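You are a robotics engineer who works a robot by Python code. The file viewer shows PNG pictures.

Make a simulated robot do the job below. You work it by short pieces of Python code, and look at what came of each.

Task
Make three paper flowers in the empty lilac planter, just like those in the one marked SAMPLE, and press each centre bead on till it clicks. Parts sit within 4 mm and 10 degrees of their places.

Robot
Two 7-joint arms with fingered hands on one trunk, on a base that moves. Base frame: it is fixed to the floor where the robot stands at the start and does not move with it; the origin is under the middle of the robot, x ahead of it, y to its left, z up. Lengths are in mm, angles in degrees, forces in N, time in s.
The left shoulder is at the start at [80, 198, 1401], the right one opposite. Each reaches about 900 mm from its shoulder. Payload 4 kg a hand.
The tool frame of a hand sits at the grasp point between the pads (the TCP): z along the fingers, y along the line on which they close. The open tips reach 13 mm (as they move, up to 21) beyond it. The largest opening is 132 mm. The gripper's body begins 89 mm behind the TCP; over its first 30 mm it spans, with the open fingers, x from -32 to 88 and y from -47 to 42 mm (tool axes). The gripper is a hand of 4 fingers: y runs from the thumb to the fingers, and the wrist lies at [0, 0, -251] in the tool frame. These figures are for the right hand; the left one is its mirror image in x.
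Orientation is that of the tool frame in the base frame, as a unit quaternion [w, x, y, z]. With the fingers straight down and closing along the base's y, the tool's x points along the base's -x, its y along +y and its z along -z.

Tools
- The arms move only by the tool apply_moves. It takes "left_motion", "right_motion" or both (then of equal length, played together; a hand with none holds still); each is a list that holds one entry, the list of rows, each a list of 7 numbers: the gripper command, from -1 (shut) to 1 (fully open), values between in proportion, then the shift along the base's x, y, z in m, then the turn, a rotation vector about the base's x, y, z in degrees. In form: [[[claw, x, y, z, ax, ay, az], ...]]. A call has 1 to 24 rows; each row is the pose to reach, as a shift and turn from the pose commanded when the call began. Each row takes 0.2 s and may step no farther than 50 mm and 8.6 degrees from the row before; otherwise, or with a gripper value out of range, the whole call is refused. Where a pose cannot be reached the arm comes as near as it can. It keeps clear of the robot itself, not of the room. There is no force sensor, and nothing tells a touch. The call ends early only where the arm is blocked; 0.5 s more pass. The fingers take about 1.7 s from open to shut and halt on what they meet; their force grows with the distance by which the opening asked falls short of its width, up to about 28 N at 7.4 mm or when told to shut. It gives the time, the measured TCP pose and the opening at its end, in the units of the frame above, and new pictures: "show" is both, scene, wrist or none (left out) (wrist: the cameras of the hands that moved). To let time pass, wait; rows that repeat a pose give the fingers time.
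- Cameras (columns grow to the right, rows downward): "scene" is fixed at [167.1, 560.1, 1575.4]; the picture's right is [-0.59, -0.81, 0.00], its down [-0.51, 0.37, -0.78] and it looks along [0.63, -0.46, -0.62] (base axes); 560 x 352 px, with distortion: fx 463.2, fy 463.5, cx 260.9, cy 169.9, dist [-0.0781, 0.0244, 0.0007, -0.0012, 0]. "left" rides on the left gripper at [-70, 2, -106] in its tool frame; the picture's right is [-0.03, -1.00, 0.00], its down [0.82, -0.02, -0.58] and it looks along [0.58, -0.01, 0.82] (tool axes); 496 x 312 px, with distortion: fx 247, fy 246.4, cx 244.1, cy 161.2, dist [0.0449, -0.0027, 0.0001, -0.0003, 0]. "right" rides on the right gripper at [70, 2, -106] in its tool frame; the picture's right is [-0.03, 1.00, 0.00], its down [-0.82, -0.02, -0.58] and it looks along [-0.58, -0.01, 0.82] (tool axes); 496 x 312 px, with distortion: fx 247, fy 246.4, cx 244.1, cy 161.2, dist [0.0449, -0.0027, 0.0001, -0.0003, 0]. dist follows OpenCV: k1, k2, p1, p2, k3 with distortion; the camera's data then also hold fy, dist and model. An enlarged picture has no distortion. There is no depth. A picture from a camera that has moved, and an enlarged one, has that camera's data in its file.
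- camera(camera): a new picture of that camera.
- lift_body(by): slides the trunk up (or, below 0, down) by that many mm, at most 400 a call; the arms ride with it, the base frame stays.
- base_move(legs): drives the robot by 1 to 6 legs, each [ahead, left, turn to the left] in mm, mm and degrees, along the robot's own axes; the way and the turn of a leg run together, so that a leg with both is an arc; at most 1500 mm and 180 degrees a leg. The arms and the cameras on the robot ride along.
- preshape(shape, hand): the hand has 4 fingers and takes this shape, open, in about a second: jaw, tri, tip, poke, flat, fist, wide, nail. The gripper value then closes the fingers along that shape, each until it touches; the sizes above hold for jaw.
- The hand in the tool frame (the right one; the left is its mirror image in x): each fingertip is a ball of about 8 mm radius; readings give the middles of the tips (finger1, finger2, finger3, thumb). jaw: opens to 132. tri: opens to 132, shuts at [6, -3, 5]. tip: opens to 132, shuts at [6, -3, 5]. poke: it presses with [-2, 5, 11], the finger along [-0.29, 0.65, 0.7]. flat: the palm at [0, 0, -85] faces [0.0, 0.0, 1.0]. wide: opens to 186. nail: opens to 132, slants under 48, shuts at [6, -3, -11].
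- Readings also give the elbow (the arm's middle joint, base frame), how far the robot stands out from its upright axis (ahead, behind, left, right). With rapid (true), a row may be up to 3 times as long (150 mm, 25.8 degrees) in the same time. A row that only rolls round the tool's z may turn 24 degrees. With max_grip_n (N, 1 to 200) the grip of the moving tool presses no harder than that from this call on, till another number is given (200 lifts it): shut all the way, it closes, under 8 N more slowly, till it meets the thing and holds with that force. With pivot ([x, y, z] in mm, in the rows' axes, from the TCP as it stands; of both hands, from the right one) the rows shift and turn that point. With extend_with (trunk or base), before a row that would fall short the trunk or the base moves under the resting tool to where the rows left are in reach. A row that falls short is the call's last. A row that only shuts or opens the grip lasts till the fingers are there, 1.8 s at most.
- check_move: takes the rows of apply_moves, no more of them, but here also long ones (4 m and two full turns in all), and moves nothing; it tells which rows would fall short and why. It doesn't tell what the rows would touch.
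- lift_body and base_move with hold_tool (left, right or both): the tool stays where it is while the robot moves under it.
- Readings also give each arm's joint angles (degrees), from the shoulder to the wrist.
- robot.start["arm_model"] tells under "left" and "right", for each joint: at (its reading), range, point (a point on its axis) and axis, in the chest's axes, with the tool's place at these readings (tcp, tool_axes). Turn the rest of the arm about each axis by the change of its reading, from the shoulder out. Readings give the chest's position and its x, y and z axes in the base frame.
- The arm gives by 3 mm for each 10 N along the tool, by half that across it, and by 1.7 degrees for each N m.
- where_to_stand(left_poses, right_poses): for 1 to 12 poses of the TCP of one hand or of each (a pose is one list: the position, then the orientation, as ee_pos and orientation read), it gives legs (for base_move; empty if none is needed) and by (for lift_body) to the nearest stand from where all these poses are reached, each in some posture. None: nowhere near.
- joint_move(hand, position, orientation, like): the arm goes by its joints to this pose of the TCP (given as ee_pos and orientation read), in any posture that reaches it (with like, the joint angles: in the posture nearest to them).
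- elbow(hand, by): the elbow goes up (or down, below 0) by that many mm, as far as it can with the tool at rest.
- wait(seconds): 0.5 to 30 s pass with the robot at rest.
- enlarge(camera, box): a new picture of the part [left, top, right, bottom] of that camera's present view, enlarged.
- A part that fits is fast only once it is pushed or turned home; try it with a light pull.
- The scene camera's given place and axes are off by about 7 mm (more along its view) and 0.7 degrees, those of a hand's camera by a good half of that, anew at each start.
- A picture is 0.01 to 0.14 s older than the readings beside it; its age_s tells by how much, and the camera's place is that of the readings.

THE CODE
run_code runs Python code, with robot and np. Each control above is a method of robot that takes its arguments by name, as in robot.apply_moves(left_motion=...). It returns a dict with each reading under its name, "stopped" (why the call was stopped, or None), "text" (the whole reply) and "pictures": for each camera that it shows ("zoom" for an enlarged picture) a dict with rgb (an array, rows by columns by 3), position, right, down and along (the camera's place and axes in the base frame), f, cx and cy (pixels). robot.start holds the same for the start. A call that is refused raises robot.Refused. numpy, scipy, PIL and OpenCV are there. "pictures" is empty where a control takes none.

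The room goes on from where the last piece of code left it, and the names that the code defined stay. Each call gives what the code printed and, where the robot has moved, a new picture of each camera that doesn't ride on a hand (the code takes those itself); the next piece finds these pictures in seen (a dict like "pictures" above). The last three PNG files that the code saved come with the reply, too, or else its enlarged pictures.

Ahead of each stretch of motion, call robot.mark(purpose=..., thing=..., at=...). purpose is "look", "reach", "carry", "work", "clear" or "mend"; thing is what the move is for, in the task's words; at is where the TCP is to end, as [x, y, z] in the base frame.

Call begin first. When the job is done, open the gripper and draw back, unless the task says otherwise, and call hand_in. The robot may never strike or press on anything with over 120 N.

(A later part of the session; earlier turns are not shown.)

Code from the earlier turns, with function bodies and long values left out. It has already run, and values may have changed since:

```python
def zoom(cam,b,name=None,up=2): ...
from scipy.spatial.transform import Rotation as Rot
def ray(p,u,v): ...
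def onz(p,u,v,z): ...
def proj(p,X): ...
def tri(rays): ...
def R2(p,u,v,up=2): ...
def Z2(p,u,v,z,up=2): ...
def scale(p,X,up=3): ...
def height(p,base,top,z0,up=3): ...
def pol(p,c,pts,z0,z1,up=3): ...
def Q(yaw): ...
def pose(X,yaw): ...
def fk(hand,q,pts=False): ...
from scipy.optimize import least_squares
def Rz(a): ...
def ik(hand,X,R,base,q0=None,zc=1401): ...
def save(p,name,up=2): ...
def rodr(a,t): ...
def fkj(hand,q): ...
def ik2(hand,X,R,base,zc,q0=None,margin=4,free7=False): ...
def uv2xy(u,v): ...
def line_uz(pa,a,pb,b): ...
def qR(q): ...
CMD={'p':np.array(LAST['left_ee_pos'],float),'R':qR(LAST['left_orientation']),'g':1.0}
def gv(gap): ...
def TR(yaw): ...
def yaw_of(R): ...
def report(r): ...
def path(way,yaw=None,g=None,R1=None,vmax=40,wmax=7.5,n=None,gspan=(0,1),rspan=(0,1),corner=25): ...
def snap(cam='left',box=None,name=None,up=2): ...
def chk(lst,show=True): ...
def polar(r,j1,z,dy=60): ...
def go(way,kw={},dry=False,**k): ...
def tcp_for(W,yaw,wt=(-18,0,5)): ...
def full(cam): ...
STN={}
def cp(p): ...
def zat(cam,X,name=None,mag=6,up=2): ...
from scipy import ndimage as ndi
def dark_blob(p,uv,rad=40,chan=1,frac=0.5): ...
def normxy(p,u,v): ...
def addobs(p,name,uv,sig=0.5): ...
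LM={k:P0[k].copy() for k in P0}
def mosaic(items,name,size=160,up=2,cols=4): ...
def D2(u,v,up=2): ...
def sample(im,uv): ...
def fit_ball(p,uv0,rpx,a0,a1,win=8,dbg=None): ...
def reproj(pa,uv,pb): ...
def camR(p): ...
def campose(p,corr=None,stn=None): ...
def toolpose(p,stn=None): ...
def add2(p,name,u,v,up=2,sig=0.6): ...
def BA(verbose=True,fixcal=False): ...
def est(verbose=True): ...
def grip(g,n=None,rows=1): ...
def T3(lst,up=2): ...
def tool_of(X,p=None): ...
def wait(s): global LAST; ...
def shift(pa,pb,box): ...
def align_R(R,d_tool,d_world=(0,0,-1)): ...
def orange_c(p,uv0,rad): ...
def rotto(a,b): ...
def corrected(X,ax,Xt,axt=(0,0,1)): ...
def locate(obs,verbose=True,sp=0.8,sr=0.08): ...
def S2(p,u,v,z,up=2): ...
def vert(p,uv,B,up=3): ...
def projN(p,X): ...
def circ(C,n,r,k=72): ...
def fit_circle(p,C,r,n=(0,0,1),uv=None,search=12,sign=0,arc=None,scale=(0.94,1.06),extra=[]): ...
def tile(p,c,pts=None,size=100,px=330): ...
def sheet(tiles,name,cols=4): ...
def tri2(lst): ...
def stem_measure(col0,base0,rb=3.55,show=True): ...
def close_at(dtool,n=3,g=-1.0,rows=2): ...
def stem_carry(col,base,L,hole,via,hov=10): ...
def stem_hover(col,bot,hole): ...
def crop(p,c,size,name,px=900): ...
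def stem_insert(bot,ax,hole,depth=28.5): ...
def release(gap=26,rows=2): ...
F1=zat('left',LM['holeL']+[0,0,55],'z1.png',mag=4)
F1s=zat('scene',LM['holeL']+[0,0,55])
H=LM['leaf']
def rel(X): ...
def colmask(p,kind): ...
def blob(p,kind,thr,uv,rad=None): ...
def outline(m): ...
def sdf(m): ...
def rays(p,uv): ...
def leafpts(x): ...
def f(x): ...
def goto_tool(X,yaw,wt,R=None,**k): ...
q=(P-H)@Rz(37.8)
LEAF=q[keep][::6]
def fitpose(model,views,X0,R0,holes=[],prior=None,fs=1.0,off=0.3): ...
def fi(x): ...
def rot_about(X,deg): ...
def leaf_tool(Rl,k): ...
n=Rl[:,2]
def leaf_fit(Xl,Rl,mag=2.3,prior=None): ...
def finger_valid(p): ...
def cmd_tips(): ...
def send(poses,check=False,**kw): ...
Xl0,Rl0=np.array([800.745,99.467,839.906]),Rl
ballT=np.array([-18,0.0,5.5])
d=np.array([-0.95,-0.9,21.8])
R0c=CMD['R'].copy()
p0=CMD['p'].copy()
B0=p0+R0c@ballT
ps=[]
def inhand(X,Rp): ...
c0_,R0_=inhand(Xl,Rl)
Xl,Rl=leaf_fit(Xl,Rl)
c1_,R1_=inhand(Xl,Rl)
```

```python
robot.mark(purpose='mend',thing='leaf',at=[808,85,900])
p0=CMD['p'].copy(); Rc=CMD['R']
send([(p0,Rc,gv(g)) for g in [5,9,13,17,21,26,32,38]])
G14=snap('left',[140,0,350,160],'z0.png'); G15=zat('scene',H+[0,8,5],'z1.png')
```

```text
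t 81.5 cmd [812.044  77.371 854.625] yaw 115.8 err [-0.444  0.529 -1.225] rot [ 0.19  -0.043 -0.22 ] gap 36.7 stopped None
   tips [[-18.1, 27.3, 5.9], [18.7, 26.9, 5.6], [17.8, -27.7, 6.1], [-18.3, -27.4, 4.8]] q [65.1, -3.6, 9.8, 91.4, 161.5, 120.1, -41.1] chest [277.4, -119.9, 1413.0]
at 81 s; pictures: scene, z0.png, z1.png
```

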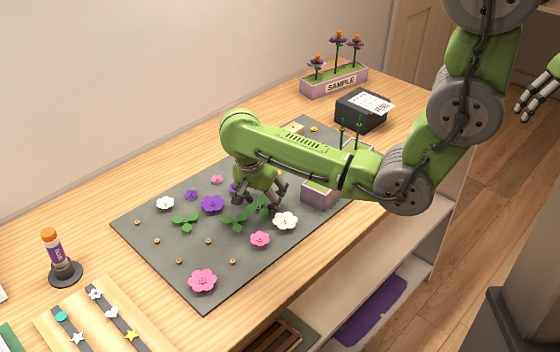

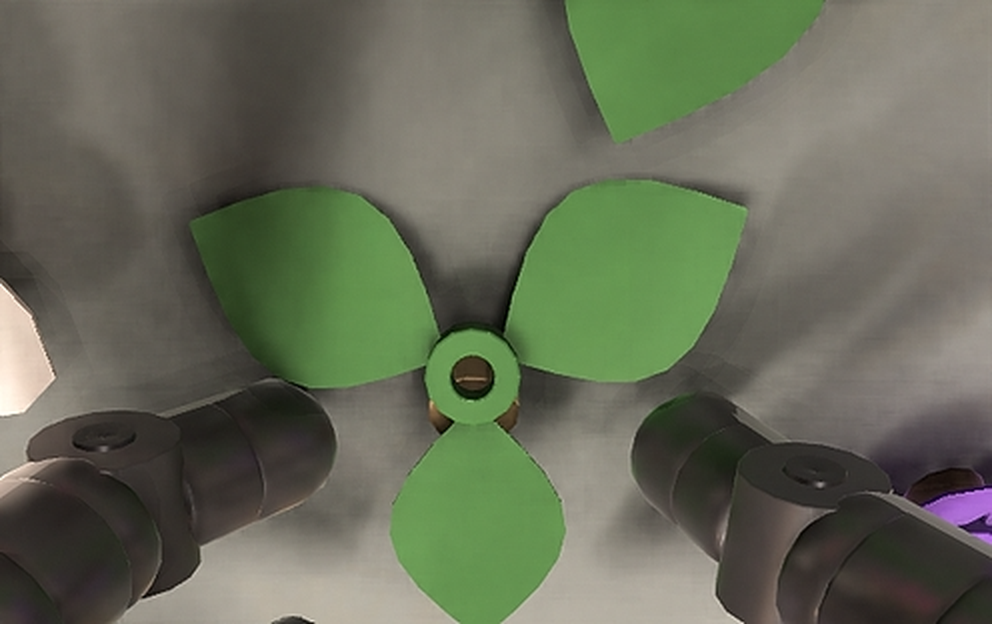

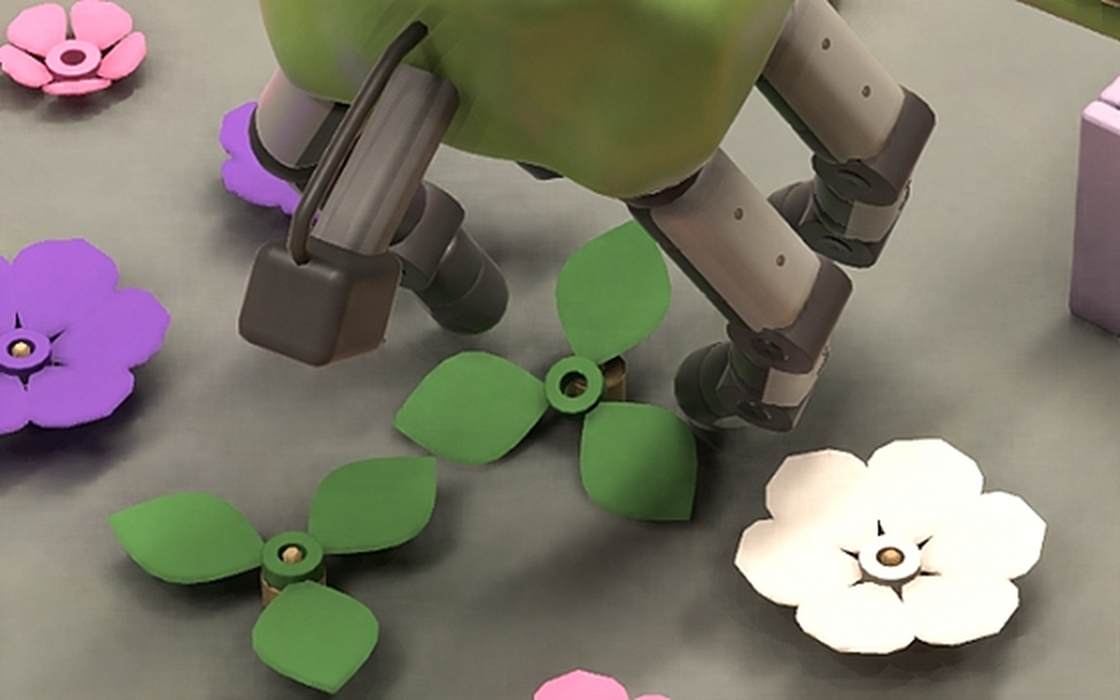

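```python
p0=CMD['p'].copy(); Rc=CMD['R']
go([p0+Rc@[3,0,-5],p0+Rc@[3,0,-25],[808,80,900]],R1=TR(116),vmax=20,rspan=(0.2,1),corner=6)
r=robot.preshape(shape='nail',hand='left'); CMD['g']=1.0; print(r['left_fingertips'],r['left_finger_gap'])
grip(gv(30))
N1=snap('left',[165,85,325,185],'z0.png'); t,R=est(); N2=zat('scene',t+R@[-18,0,-12],'z1.png',up=3)
```

```text
t 83.0 cmd [808.  80. 900.] yaw 116.0 err [ 0.2 -0.3  0.3] rot [ 0.036 -0.158 -0.011] gap 36.5 stopped None
   tips [[-18.1, 27.3, 5.9], [18.7, 26.9, 5.6], [17.8, -27.7, 6.1], [-18.3, -27.4, 4.8]] q [50.3, -5.7, 19.4, 94.5, 127.5, 138.1, -40.7] chest [277.7, -120.3, 1413.0]
[[-18.1, 72.9, 6.3], [17.8, 72.6, 6.6], [17.8, -73.4, 5.3], [-17.9, -73.4, 5.4]] 123.2
t 86.3 cmd [808.  80. 900.] yaw 116.0 err [ 0.2 -0.2  0.1] rot [-0.061 -0.097 -0.011] gap 30.8 stopped None
   tips [[-18.0, 22.7, -11.2], [17.6, 23.0, -10.9], [18.2, -23.8, -10.5], [-17.8, -22.7, -9.9]] q [50.4, -5.6, 19.3, 94.4, 127.6, 138.1, -40.8] chest [277.5, -120.1, 1413.0]
est-cmd [ 0.342  0.03  -0.482] [-0.122 -0.187 -0.187]
at 86 s; pictures: scene, z0.png, z1.png
```

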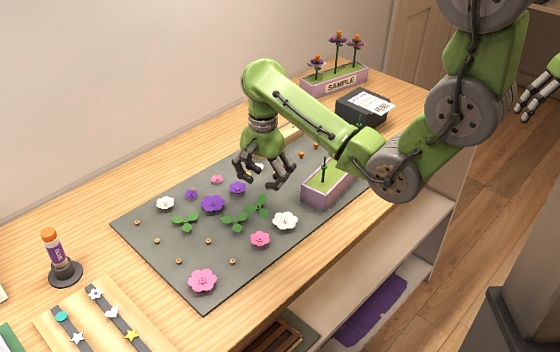

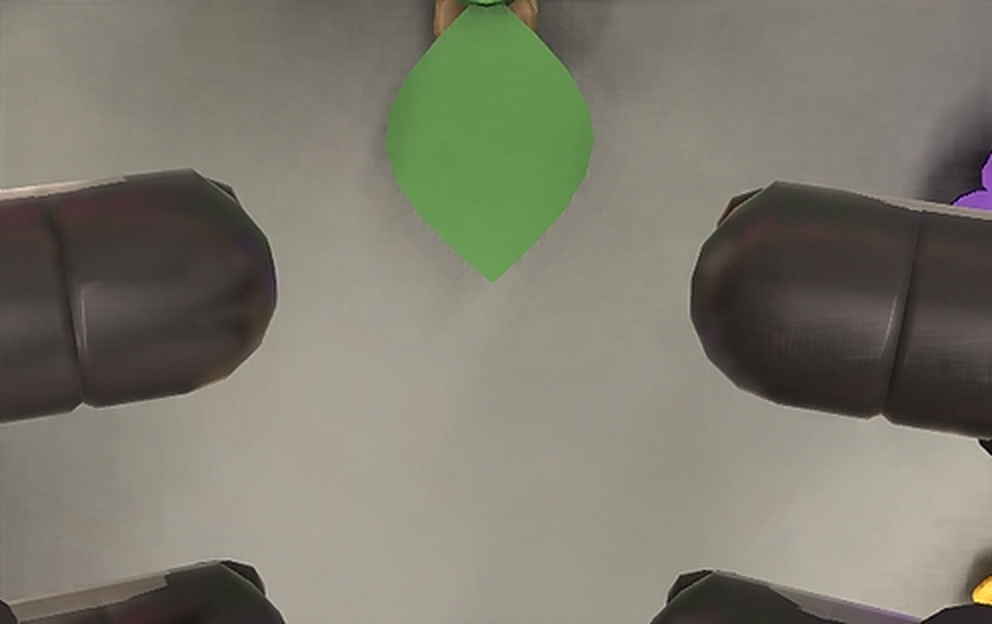

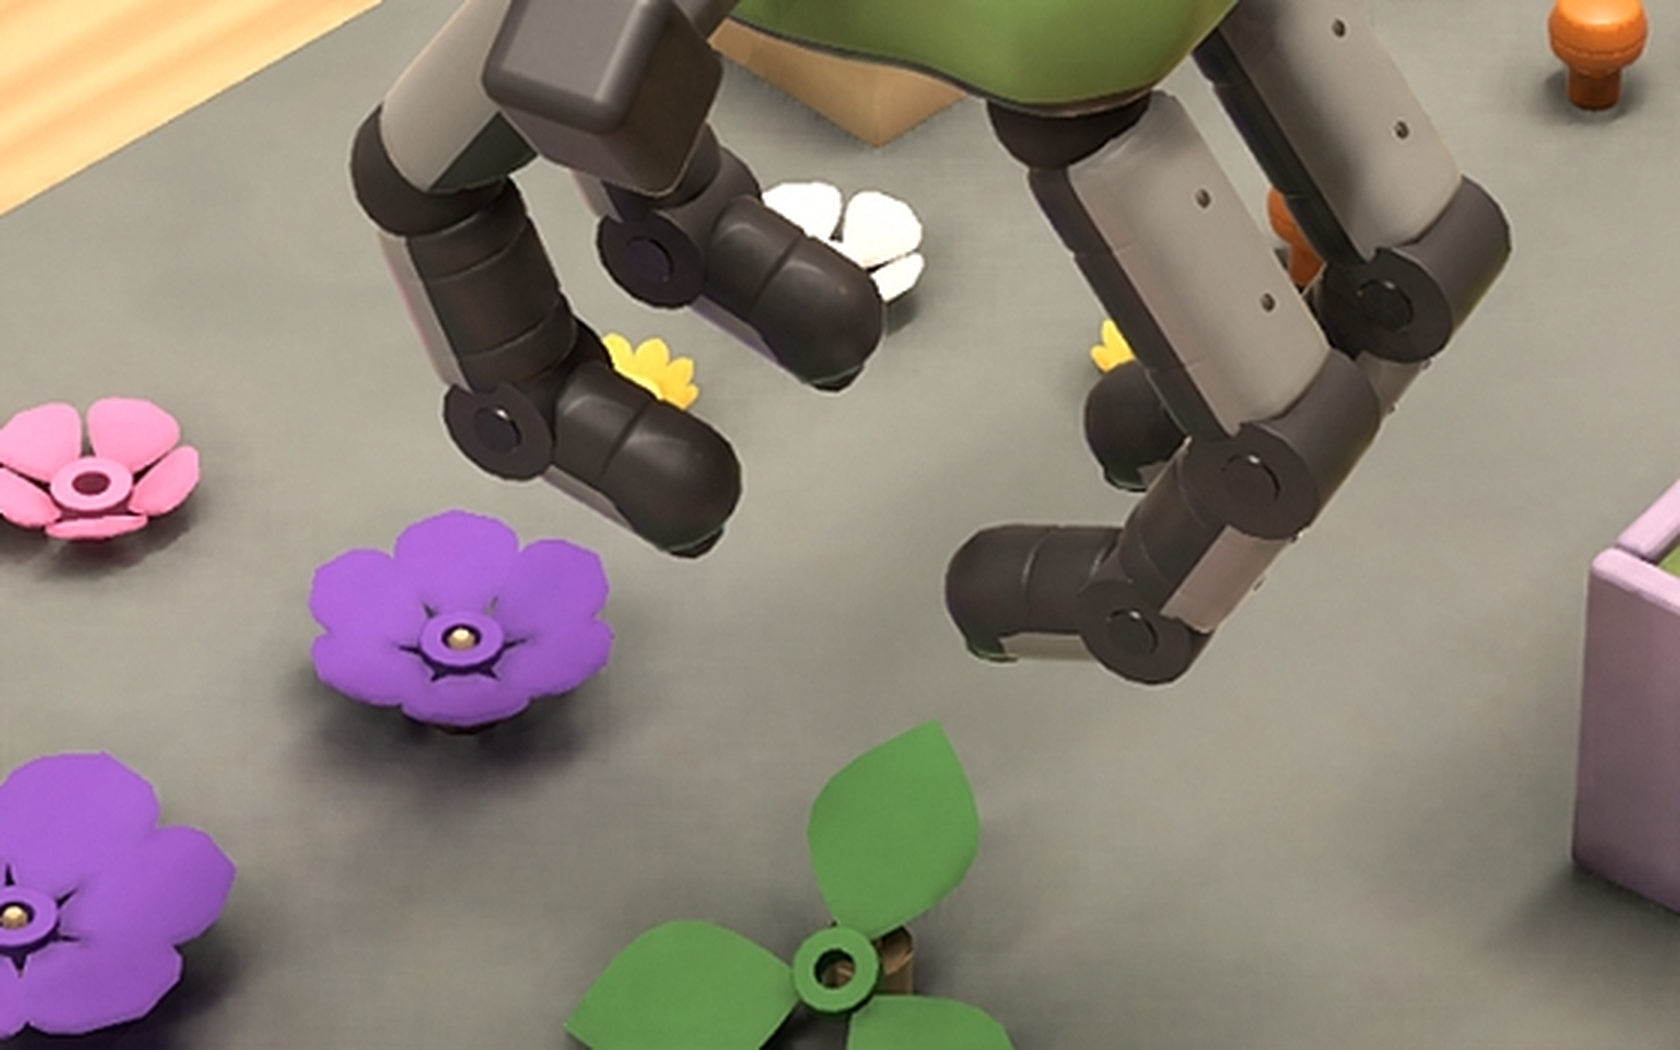

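```python
r=robot.preshape(shape='jaw',hand='left'); CMD['g']=1.0; print(r['left_fingertips'],r['left_finger_gap'])
grip(gv(34))
J1=snap('left',[120,70,370,230],'z0.png'); t,R=est(); J2=zat('scene',t+R@[-18,0,-12],'z1.png',up=3)
```

```text
[[-18.5, 70.1, 5.9], [18.0, 69.1, 6.4], [18.2, -69.6, 5.2], [-17.7, -73.4, 4.5]] 124.8
t 89.8 cmd [808.  80. 900.] yaw 116.0 err [ 0.2 -0.2  0.1] rot [-0.061 -0.097 -0.011] gap 34.0 stopped None
   tips [[-18.0, 24.8, 5.1], [18.8, 23.5, 5.1], [17.6, -23.9, 5.0], [-17.8, -24.8, 5.5]] q [50.4, -5.6, 19.3, 94.4, 127.6, 138.1, -40.8] chest [277.5, -120.1, 1413.0]
est-cmd [ 0.342  0.03  -0.482] [-0.122 -0.187 -0.187]
at 90 s; pictures: scene, z0.png, z1.png
```

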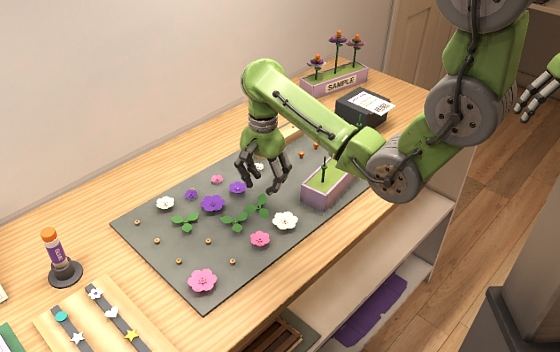

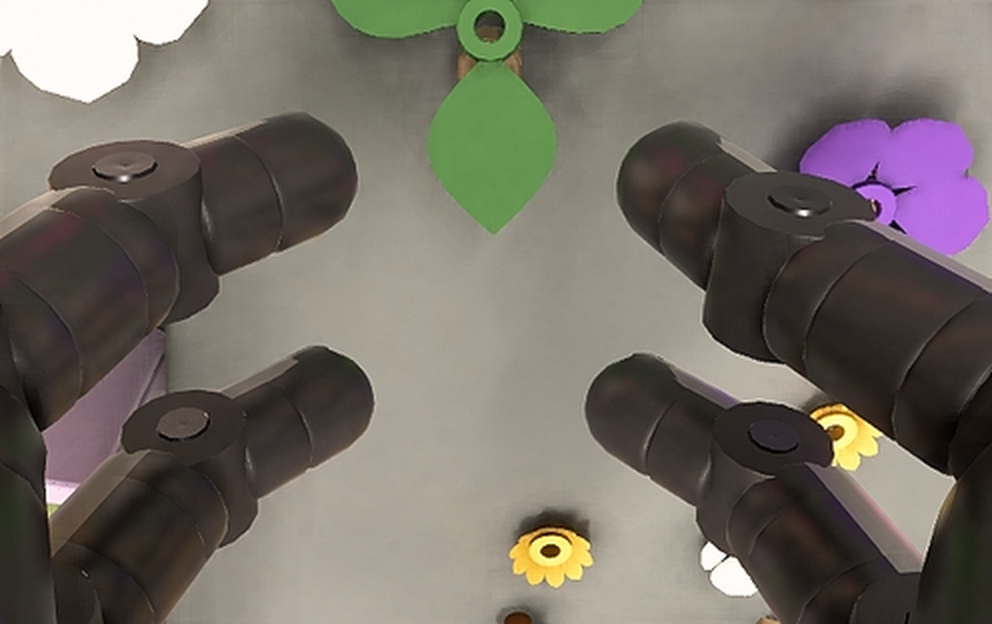

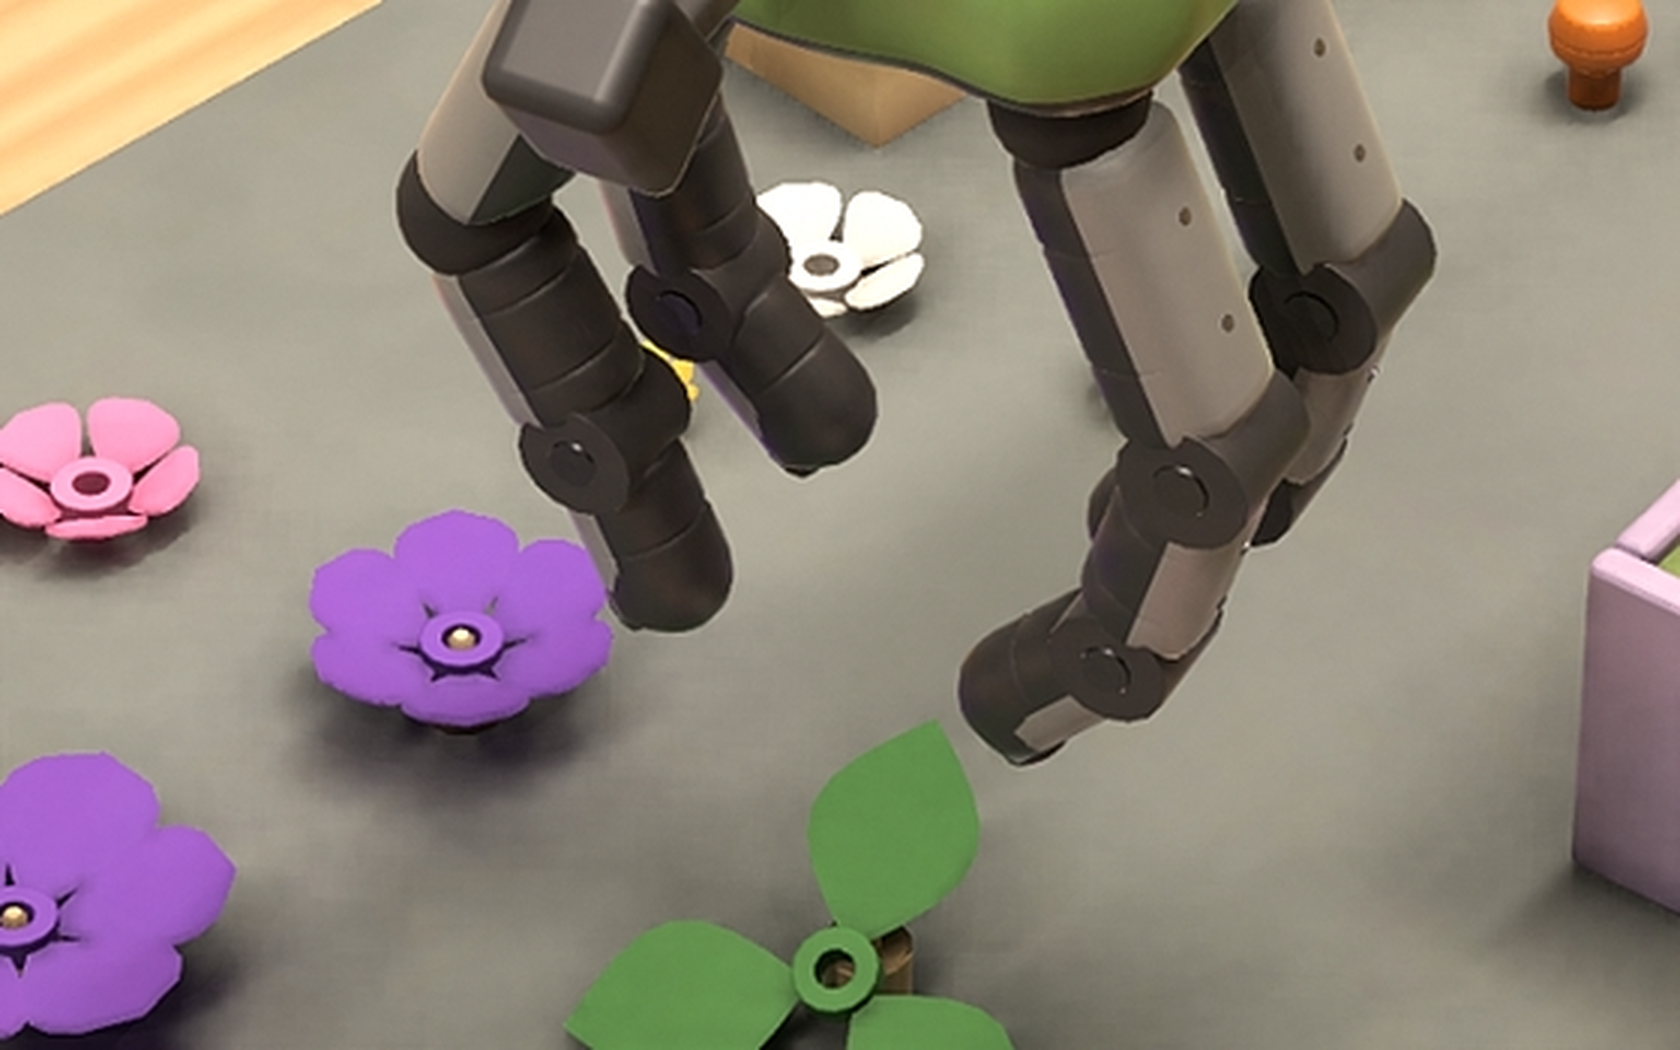

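```python
Xl,Rl=leaf_fit(np.array([800.,99,839.7]),Rl0)
Xl,Rl=leaf_fit(Xl,Rl)
Pw=LEAF@Rl.T+Xl; print('peg tip in leaf',Rl.T@(H-Xl))
Rg=leaf_tool(Rl,2)
# dense outline in the leaf frame, blade k along +x
qq=q[np.hypot(q[:,0],q[:,1])>6.5]@Rz(240)
for x in [7.5,8,8.5,9,10.5]:
    row=[]
    for y in [12,13,14,15,16,18,20]:
        dd=np.hypot(qq[:,0]-x,np.abs(qq[:,1])-y); a=np.degrees(np.arctan2(np.abs(qq[:,1]),qq[:,0]))
        row.append('%.1f/%.1f'%(dd[a<60].min(),dd[a>60].min()))
    print(x,row)
print('edge z at nest',qq[np.hypot(qq[:,0]-12.5,np.abs(qq[:,1])-8.5)<1.5][:,2].mean(),qq[np.hypot(qq[:,0]-1,np.abs(qq[:,1])-14)<1.5][:,2].mean())
for h in [2.5,3.5]:
  for y in [13.3,-13.3]:
    B=Xl+Rg@np.array([8.3,y,2.3+h]); print(h,y,B,'peg',np.hypot(max(np.hypot(*(B-H)[:2])-6.5,0),max(B[2]-834.5,0)))
```

```text
leaf [799.379  99.303 838.743] n [-0.229  0.406  0.885] tilt 27.7 err 0.39 tool [-21.455  -0.202  60.705]
leaf [799.392  99.264 838.631] n [-0.234  0.406  0.884] tilt 27.9 err 0.37 tool [-21.416  -0.196  60.816]
peg tip in leaf [-5.133 -7.664 -3.889]
7.5 ['5.9/6.5', '6.7/6.3', '7.4/6.1', '8.2/6.1', '9.0/6.1', '10.6/6.0', '12.4/6.2']
8 ['5.6/7.0', '6.4/6.8', '7.1/6.6', '7.9/6.6', '8.7/6.6', '10.4/6.5', '12.2/6.7']
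8.5 ['5.3/7.5', '6.0/7.3', '6.8/7.1', '7.6/7.1', '8.4/7.1', '10.2/7.0', '11.9/7.2']
9 ['5.0/8.0', '5.7/7.8', '6.5/7.6', '7.3/7.6', '8.2/7.6', '10.0/7.5', '11.7/7.6']
10.5 ['4.0/9.4', '4.8/9.3', '5.7/9.1', '6.6/9.1', '7.5/9.1', '9.2/9.0', '11.0/9.1']
edge z at nest -2.1967059941900424 -2.269241641710506
2.5 13.3 [792.387  84.448 838.155] peg 7.180194888465172
2.5 -13.3 [815.669  97.311 838.399] peg 8.389785793105274
3.5 13.3 [792.621  84.042 837.271] peg 6.761255759350277
3.5 -13.3 [815.902  96.905 837.515] peg 8.020669263322151
at 90 s; pictures: m.png
```

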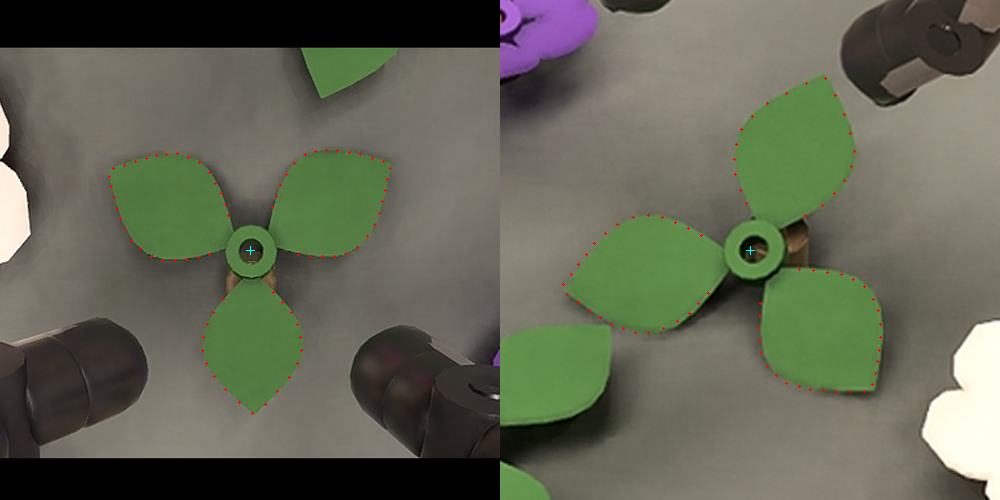

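```python
t,R=est(False); dp=t-CMD['p']
R1=Rg@Rot.from_euler('y',-7,degrees=True).as_matrix()
bT=np.array([-18,0,5.2])
def atball(v): return Xl+Rg@np.array(v,float)-R1@bT-dp
robot.mark(purpose='mend',thing='leaf',at=[float(a) for a in atball([8.6,0,5])])
go([atball([10.6,0,-32]),atball([10.6,0,-18])],R1=R1,g=gv(24),vmax=20,corner=6,kw={'max_grip_n':1})
Xl,Rl=leaf_fit(Xl,Rl); Rg=leaf_tool(Rl,2); t,R=est(); dp=t-CMD['p']
print('ball in leaf frame',Rg.T@(t+R@bT-Xl),'axis mismatch',Rg.T@R[:,1])
```

```text
t 91.1 cmd [806.478  85.18  871.265] yaw 118.7 err [-1.078 -1.28  -0.665] rot [-0.123  0.17   0.029] gap 25.9 stopped None
   tips [[-16.5, 20.4, 4.4], [17.8, 20.3, 4.9], [17.8, -20.0, 5.4], [-17.4, -20.6, 5.5]] q [65.7, -5.1, 12.0, 94.1, 157.8, 124.6, -40.2] chest [277.6, -119.9, 1413.0]
leaf [798.928  98.921 839.386] n [-0.238  0.446  0.863] tilt 30.4 err 0.31 tool [-26.393  -0.838  23.627]
est-cmd [-0.649 -0.828 -0.325] [-0.331  0.129 -0.101]
ball in leaf frame [ 11.241   0.997 -16.833] axis mismatch [0.002 1.    0.011]
at 91 s; pictures: scene, m.png
```

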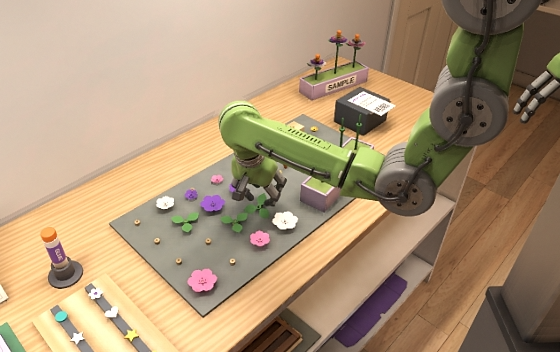

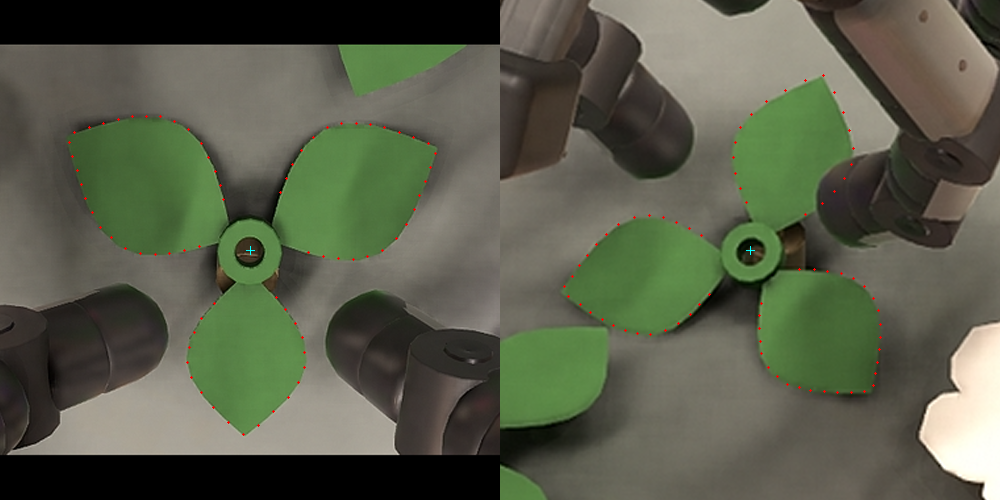

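```python
def fitpose(model,views,X0,R0,holes=[],prior=None,fs=1.0,sp=0.45,marks=[]):
    key=None
    for p,_,_ in views:
        if p['cam']=='left': key=('left',p['log'])
    s0=STN.get(key,(np.zeros(3),np.zeros(3)))
    pre=[]
    for p in [v[0] for v in views]+[h[0] for h in holes]+[m[0] for m in marks]:
        pre.append(campose(p,None,{key:(np.zeros(3),s0[1])}))
    def pj(i,p,X,x):
        o,R=pre[i]; d=(np.atleast_2d(X)-o-(x[6:9] if p['cam']=='left' else 0))@R; return d[:,:2]/d[:,2:]*p['f']+[p['cx'],p['cy']]
    def f(x):
        R=Rot.from_rotvec(x[3:6]/50).as_matrix()@R0; Pw=model@R.T+X0+x[:3]; res=[]; i=0
        for p,S_,val in views:
            uv=pj(i,p,Pw,x); i+=1; H_,W_=S_.shape; ins=(uv[:,0]>2)&(uv[:,0]<W_-3)&(uv[:,1]>2)&(uv[:,1]<H_-3)
            w=ins*1.0 if val is None else ins*ndi.map_coordinates(val,[uv[:,1],uv[:,0]],order=1,mode='nearest')
            r=ndi.map_coordinates(S_,[uv[:,1],uv[:,0]],order=1,mode='nearest')
            r=np.sign(r)*fs*np.sqrt(np.log1p((r/fs)**2))
            res.append(r*w*np.sqrt(120/len(model)))
        for p,uv in holes: res.append((pj(i,p,X0+x[:3],x)[0]-uv)*3); i+=1
        for p,Xm,uv in marks: res.append((pj(i,p,Xm,x)[0]-uv)*1.5); i+=1
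        if prior: res.append(x[3:6]/50/np.radians(prior))
        res.append(x[6:9]/sp)
        return np.concatenate(res)
    sol=least_squares(f,np.r_[np.zeros(6),s0[0]],jac='3-point',diff_step=None,max_nfev=60) 
    x=sol.x
    if key: STN[key]=(x[6:9],s0[1])
    return X0+x[:3],Rot.from_rotvec(x[3:6]/50).as_matrix()@R0,np.median(np.abs(sol.fun[sol.fun!=0]))
Xl,Rl=leaf_fit(Xl,Rl); Rg=leaf_tool(Rl,2); t,R=est(); dp=t-CMD['p']
print('ball in leaf frame',Rg.T@(t+R@bT-Xl),'axis mismatch',Rg.T@R[:,1])
R1=CMD['R'].copy(); dp=t+R@bT-(CMD['p']+R1@bT)
g=CMD['g']
send([(atball([10.6,0,z]),R1,g) for z in [-13,-6,0,3.5]]+[(atball([10,0,5]),R1,g),(atball([9,0,5]),R1,gv(20)),(atball([8.8,0,5]),R1,gv(16))])
Xl,Rl=leaf_fit(Xl,Rl); Rg=leaf_tool(Rl,2); t,R=est()
print('ball in leaf frame',Rg.T@(t+R@bT-Xl),'axis mismatch',Rg.T@R[:,1])
G11=zat('left',Xl+Rg@[8,0,0],'z0.png',mag=4,up=2)
```

```text
leaf [798.711  99.263 839.333] n [-0.235  0.435  0.869] tilt 29.6 err 0.19 tool [-26.342  -0.791  23.369]
est-cmd [-0.803 -0.503 -0.636] [-0.331  0.129 -0.101]
ball in leaf frame [ 10.936   0.926 -16.73 ] axis mismatch [0.    1.    0.008]
t 93.7 cmd [811.501  77.79  851.321] yaw 118.7 err [0.799 0.31  0.879] rot [-0.123  0.17   0.029] gap 17.2 stopped None
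   tips [[-18.0, 15.8, 4.5], [17.7, 15.1, 4.9], [17.9, -16.1, 4.6], [-18.2, -16.0, 5.3]] q [64.2, -4.0, 9.8, 91.7, 160.9, 118.7, -36.7] chest [277.4, -119.9, 1413.0]
leaf [798.508  99.938 838.902] n [-0.235  0.411  0.881] tilt 28.3 err 0.21 tool [-27.689   0.065   1.686]
est-cmd [-0.814  0.003 -0.98 ] [-0.059  0.223 -0.124]
ball in leaf frame [9.155 0.028 4.734] axis mismatch [-0.008  1.    -0.003]
at 94 s; pictures: scene, m.png, z0.png
```

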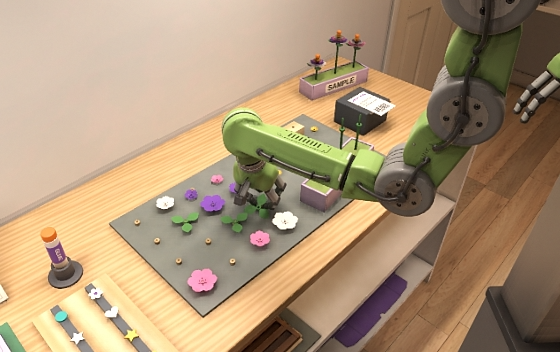

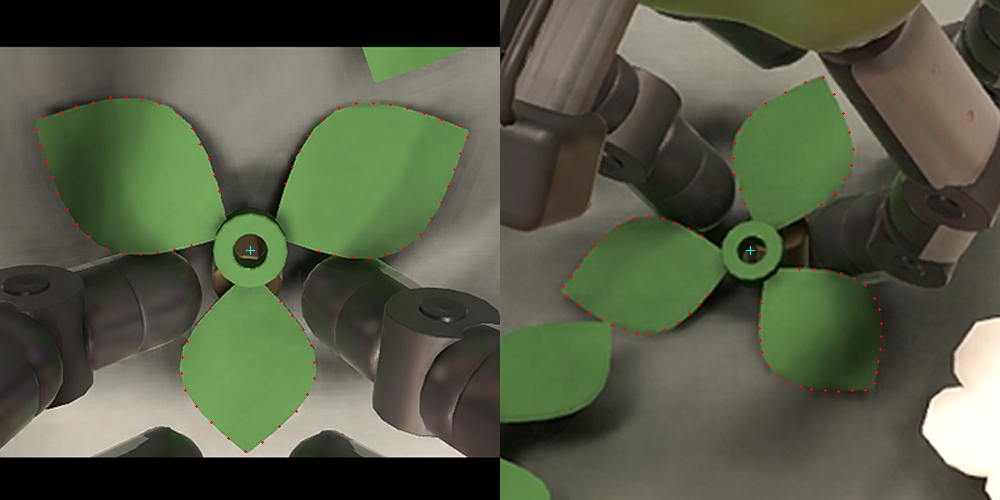

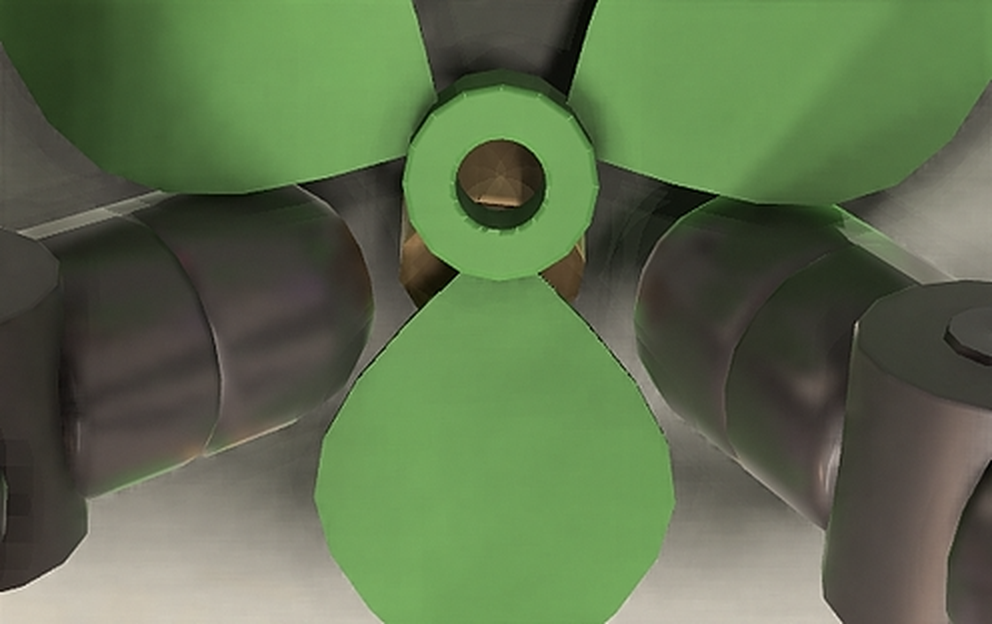

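```python
p1=CMD['p']+Rg@[-0.9,0,0]
send([(p1,CMD['R'],gv(12)),(p1,CMD['R'],gv(12))],max_grip_n=1)
Xl,Rl=leaf_fit(Xl,Rl); Rg=leaf_tool(Rl,2); t,R=est()
print('ball in leaf frame',Rg.T@(t+R@bT-Xl),'axis mismatch',Rg.T@R[:,1])
G11=zat('left',Xl+Rg@[8,0,0],'z0.png',mag=4,up=2)
```

```text
t 94.8 cmd [811.114  78.482 850.894] yaw 118.7 err [-0.314  0.118  0.406] rot [-0.123  0.17   0.029] gap 12.5 stopped None
   tips [[-18.4, 13.7, 4.4], [18.4, 12.5, 4.8], [17.4, -11.9, 5.4], [-17.6, -14.3, 5.1]] q [64.4, -4.0, 9.8, 91.7, 160.9, 118.8, -36.9] chest [277.4, -119.9, 1413.0]
leaf [798.641 100.635 838.908] n [-0.234  0.416  0.879] tilt 28.5 err 0.22 tool [-27.1    -0.58    1.744]
est-cmd [-1.133  0.232 -0.643] [-0.177  0.126 -0.07 ]
ball in leaf frame [8.567 0.609 4.618] axis mismatch [-0.004  1.     0.001]
at 95 s; pictures: scene, m.png, z0.png
```

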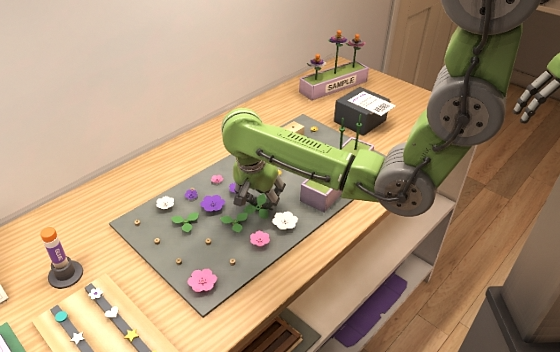

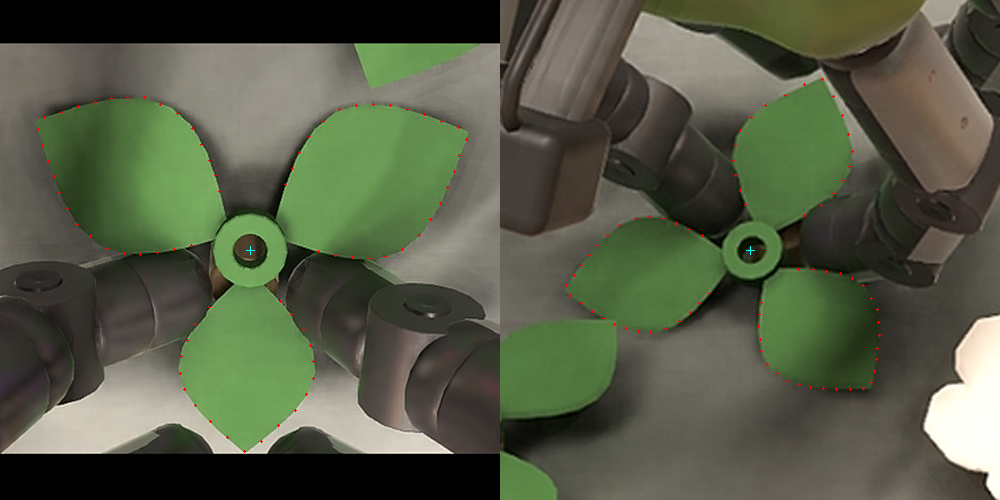

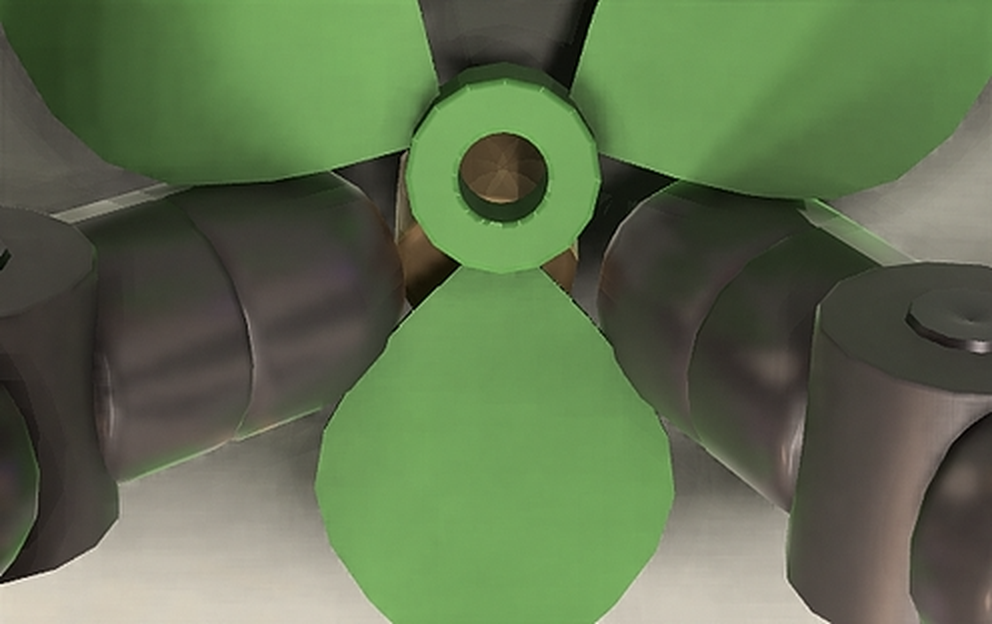

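```python
def leaf_state():
    global Xl,Rl,Rg
    t,R=est(False)
    Xl,Rl=leaf_fit(Xl,Rl); Rg=leaf_tool(Rl,2); t,R=est(False)
    print('ball in leaf frame',Rg.T@(t+R@bT-Xl),'n in tool',R.T@Rl[:,2])
p1=CMD['p'].copy()
send([(p1+[0,0,z],CMD['R'],CMD['g']) for z in [1,3,5]])
Xl=Xl+[0,0,3]; leaf_state()
G11=zat('left',Xl+Rg@[8,0,0],'z0.png',mag=4,up=2)
```

```text
t 95.7 cmd [811.114  78.482 855.894] yaw 118.7 err [ 0.386  0.018 -0.094] rot [-0.044  0.123  0.145] gap 11.6 stopped None
   tips [[-18.4, 13.7, 4.4], [18.4, 12.5, 4.8], [17.3, -12.2, 5.0], [-17.7, -13.5, 5.0]] q [64.4, -4.2, 10.3, 92.2, 160.2, 119.9, -37.2] chest [277.3, -120.0, 1413.0]
leaf [798.742 100.199 843.354] n [-0.27   0.463  0.845] tilt 32.4 err 0.15 tool [-26.938  -0.39    2.316]
ball in leaf frame [8.179 0.4   4.615] n in tool [-0.2    0.006 -0.98 ]
at 96 s; pictures: scene, m.png, z0.png
```

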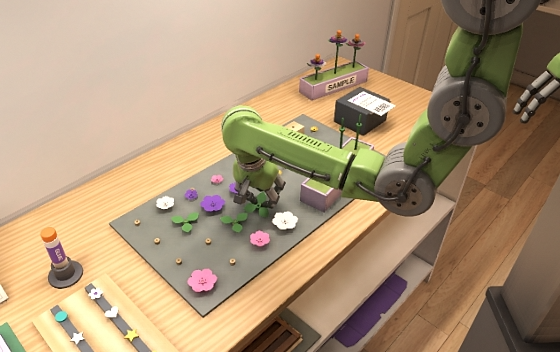

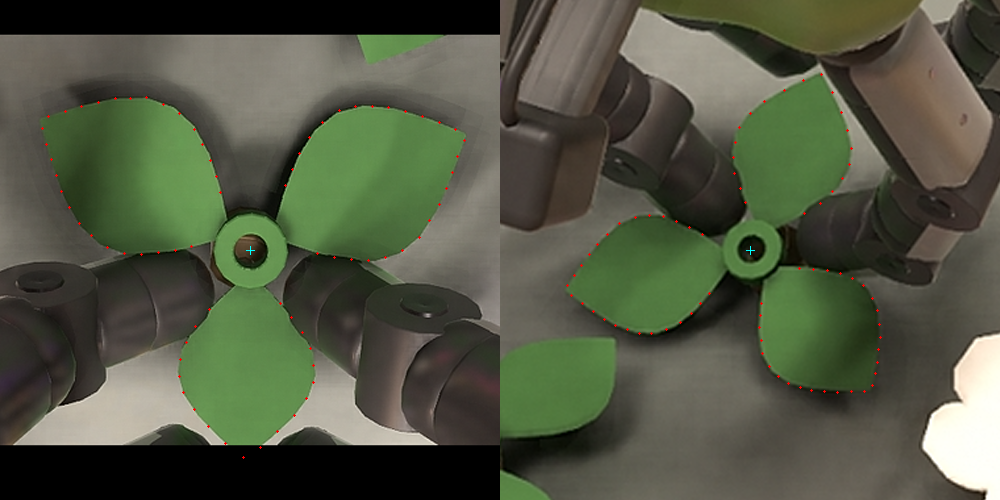

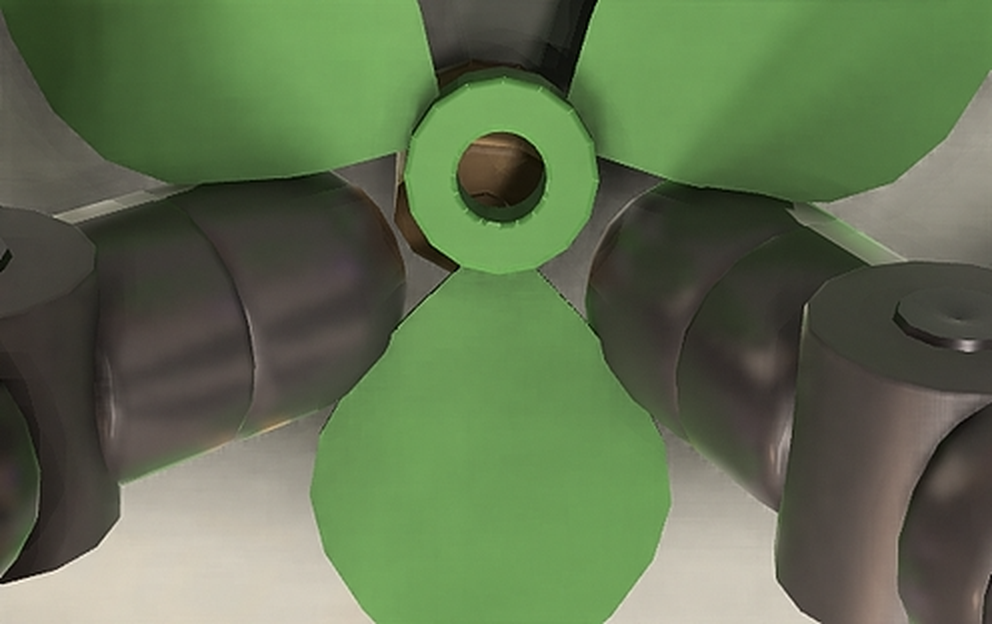

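```python
wait(2); leaf_state()
```

```text
t 97.7 cmd [811.114  78.482 855.894] yaw 118.7 err [ 0.486 -0.082 -0.294] rot [-0.123  0.17   0.029] gap 11.6 stopped None
   tips [[-18.4, 13.7, 4.4], [18.4, 12.5, 4.8], [17.3, -12.2, 5.0], [-17.7, -13.5, 5.0]] q [64.4, -4.2, 10.3, 92.2, 160.2, 119.9, -37.3] chest [277.4, -119.9, 1413.0]
leaf [798.763 100.184 843.265] n [-0.265  0.463  0.846] tilt 32.2 err 0.16 tool [-27.011  -0.421   2.215]
ball in leaf frame [8.244 0.406 4.707] n in tool [-0.198  0.002 -0.98 ]
at 98 s; pictures: scene, m.png
```

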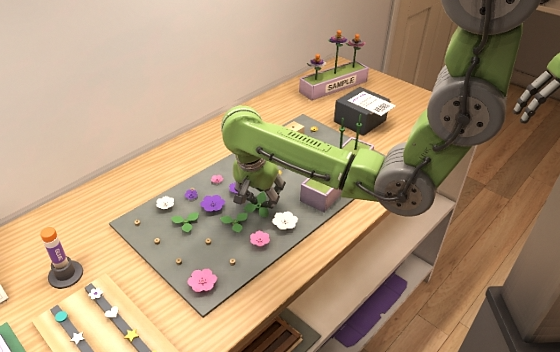

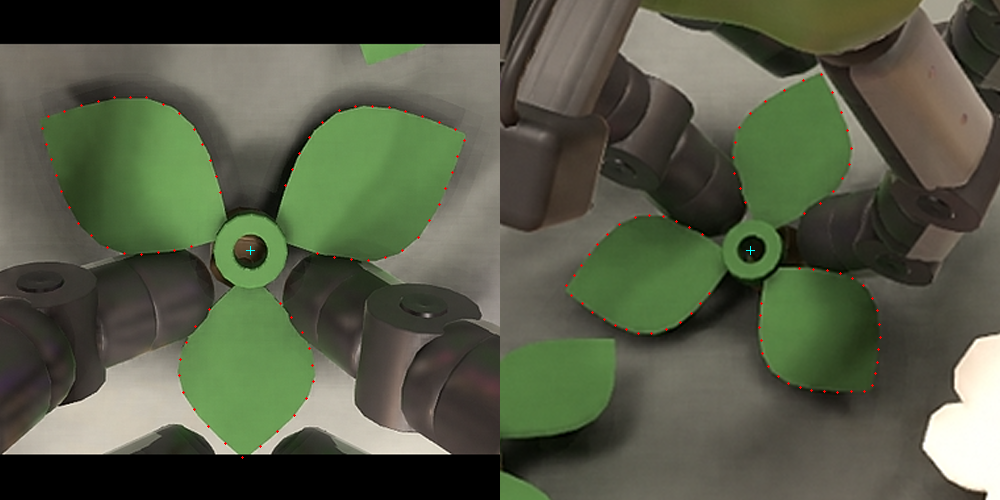

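```python
print('lowest',(LEAF@Rl.T+Xl)[:,2].min())
HO={'L':LM['holeL'],'M':LM['holeM'],'R':LM['holeR']}; CH={'L':45.3,'M':105.2,'R':75.3}
def pin_from(pa,pS,k,col0=None,tip_uv=None):
    hole=LM['hole'+k]
    uvh,s,sc,E=fit_circle(pa,hole,3.55,sign=1,arc=(150,390),search=10); locate([(pa,hole,uvh)],sp=0.5)
    col0=hole+[0,0,CH[k]] if col0 is None else col0
    uv1,s1,sc1,E1=fit_circle(pa,col0,6.9,search=25); uv2,s2,sc2,E2=fit_circle(pS,col0,6.9,search=10,arc=(150,390))
    col,e=tri2([(pa,uv1),(pS,uv2)])
    piv=hole-[0,0,15]; ax=(col-piv)/np.linalg.norm(col-piv); tip=col+ax*29.5
    print(k,'col',col-hole,e,'tip',tip-hole)
    return col,ax,tip,[tile(pa,uvh,E,100),tile(pa,uv1,np.vstack([E1,projN(pa,tip),projN(pa,tip)]),200),tile(pS,uv2,np.vstack([E2,projN(pS,tip),projN(pS,tip)]),150)]
PIN={}
col,ax,tip,tl=pin_from(F1,F1s,'L'); PIN['L']=(col,ax,tip)
pS=zat('scene',LM['holeL']+[0,0,55]); tl.append(tile(pS,projN(pS,col)[0],np.vstack([projN(pS,circ(col,ax,6.9)),projN(pS,tip),projN(pS,tip)]),150))
sheet(tl,'m2.png')
cT,RT=inhand(Xl,Rl)
def place_pose(cT,RT,X,yawp,ax=(0,0,1),k=0):
    """tool pose that puts the held part (in-hand pose cT,RT) at X with axis ax and yaw yawp"""
    Rp=rotto([0,0,1],ax)@Rz(yawp); Rt=Rp@RT.T; return np.array(X)-Rt@cT,Rt
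T,R1=place_pose(cT,RT,tip+ax*12,46.2,ax); print(T,yaw_of(R1),R1[:,2])
robot.mark(purpose='carry',thing='leaf',at=[float(a) for a in T-[0,0,20]])
p0=CMD['p'].copy()
go([p0+[0,0,45],[790,40,T[2]+6],T+[5,25,6],T],R1=R1,vmax=22,wmax=5,rspan=(0.1,0.9),corner=18)
t,R=est(); Xl,Rl=t+R@cT,R@RT
leaf_state()
G11=zat('left',Xl,'z0.png',mag=6,up=2)
```

```text
lowest 830.663614061503
locate [-0.346 -0.187  0.035] [-0.018  0.03  -0.008] res mm [-0.021  0.006]
L col [ 0.13  -0.354 44.825] 0.26 tip [ 0.195 -0.529 74.324]
[753.419 -72.568 960.395] 106.33739324563625 [-0.059  0.195 -0.979]
t 101.4 cmd [753.419 -72.568 960.395] yaw 106.3 err [-0.419 -0.032  0.105] rot [-0.096 -0.037  0.163] gap 11.5 stopped None
   tips [[-18.4, 13.7, 4.4], [18.4, 12.3, 4.7], [17.3, -12.2, 5.0], [-17.7, -13.5, 5.0]] q [16.1, -26.2, 52.5, 85.5, 94.2, 165.0, -43.2] chest [278.5, -120.6, 1411.8]
est-cmd [-0.25  -0.687  0.134] [-0.112 -0.145 -0.056]
leaf [745.43  -47.091 960.533] n [-0.078  0.238  0.968] tilt 14.5 err 0.27 tool [-26.653   0.058   5.416]
ball in leaf frame [7.865 0.157 3.612] n in tool [-0.44   0.008 -0.898]
at 101 s; pictures: scene, m2.png, m.png, z0.png
```

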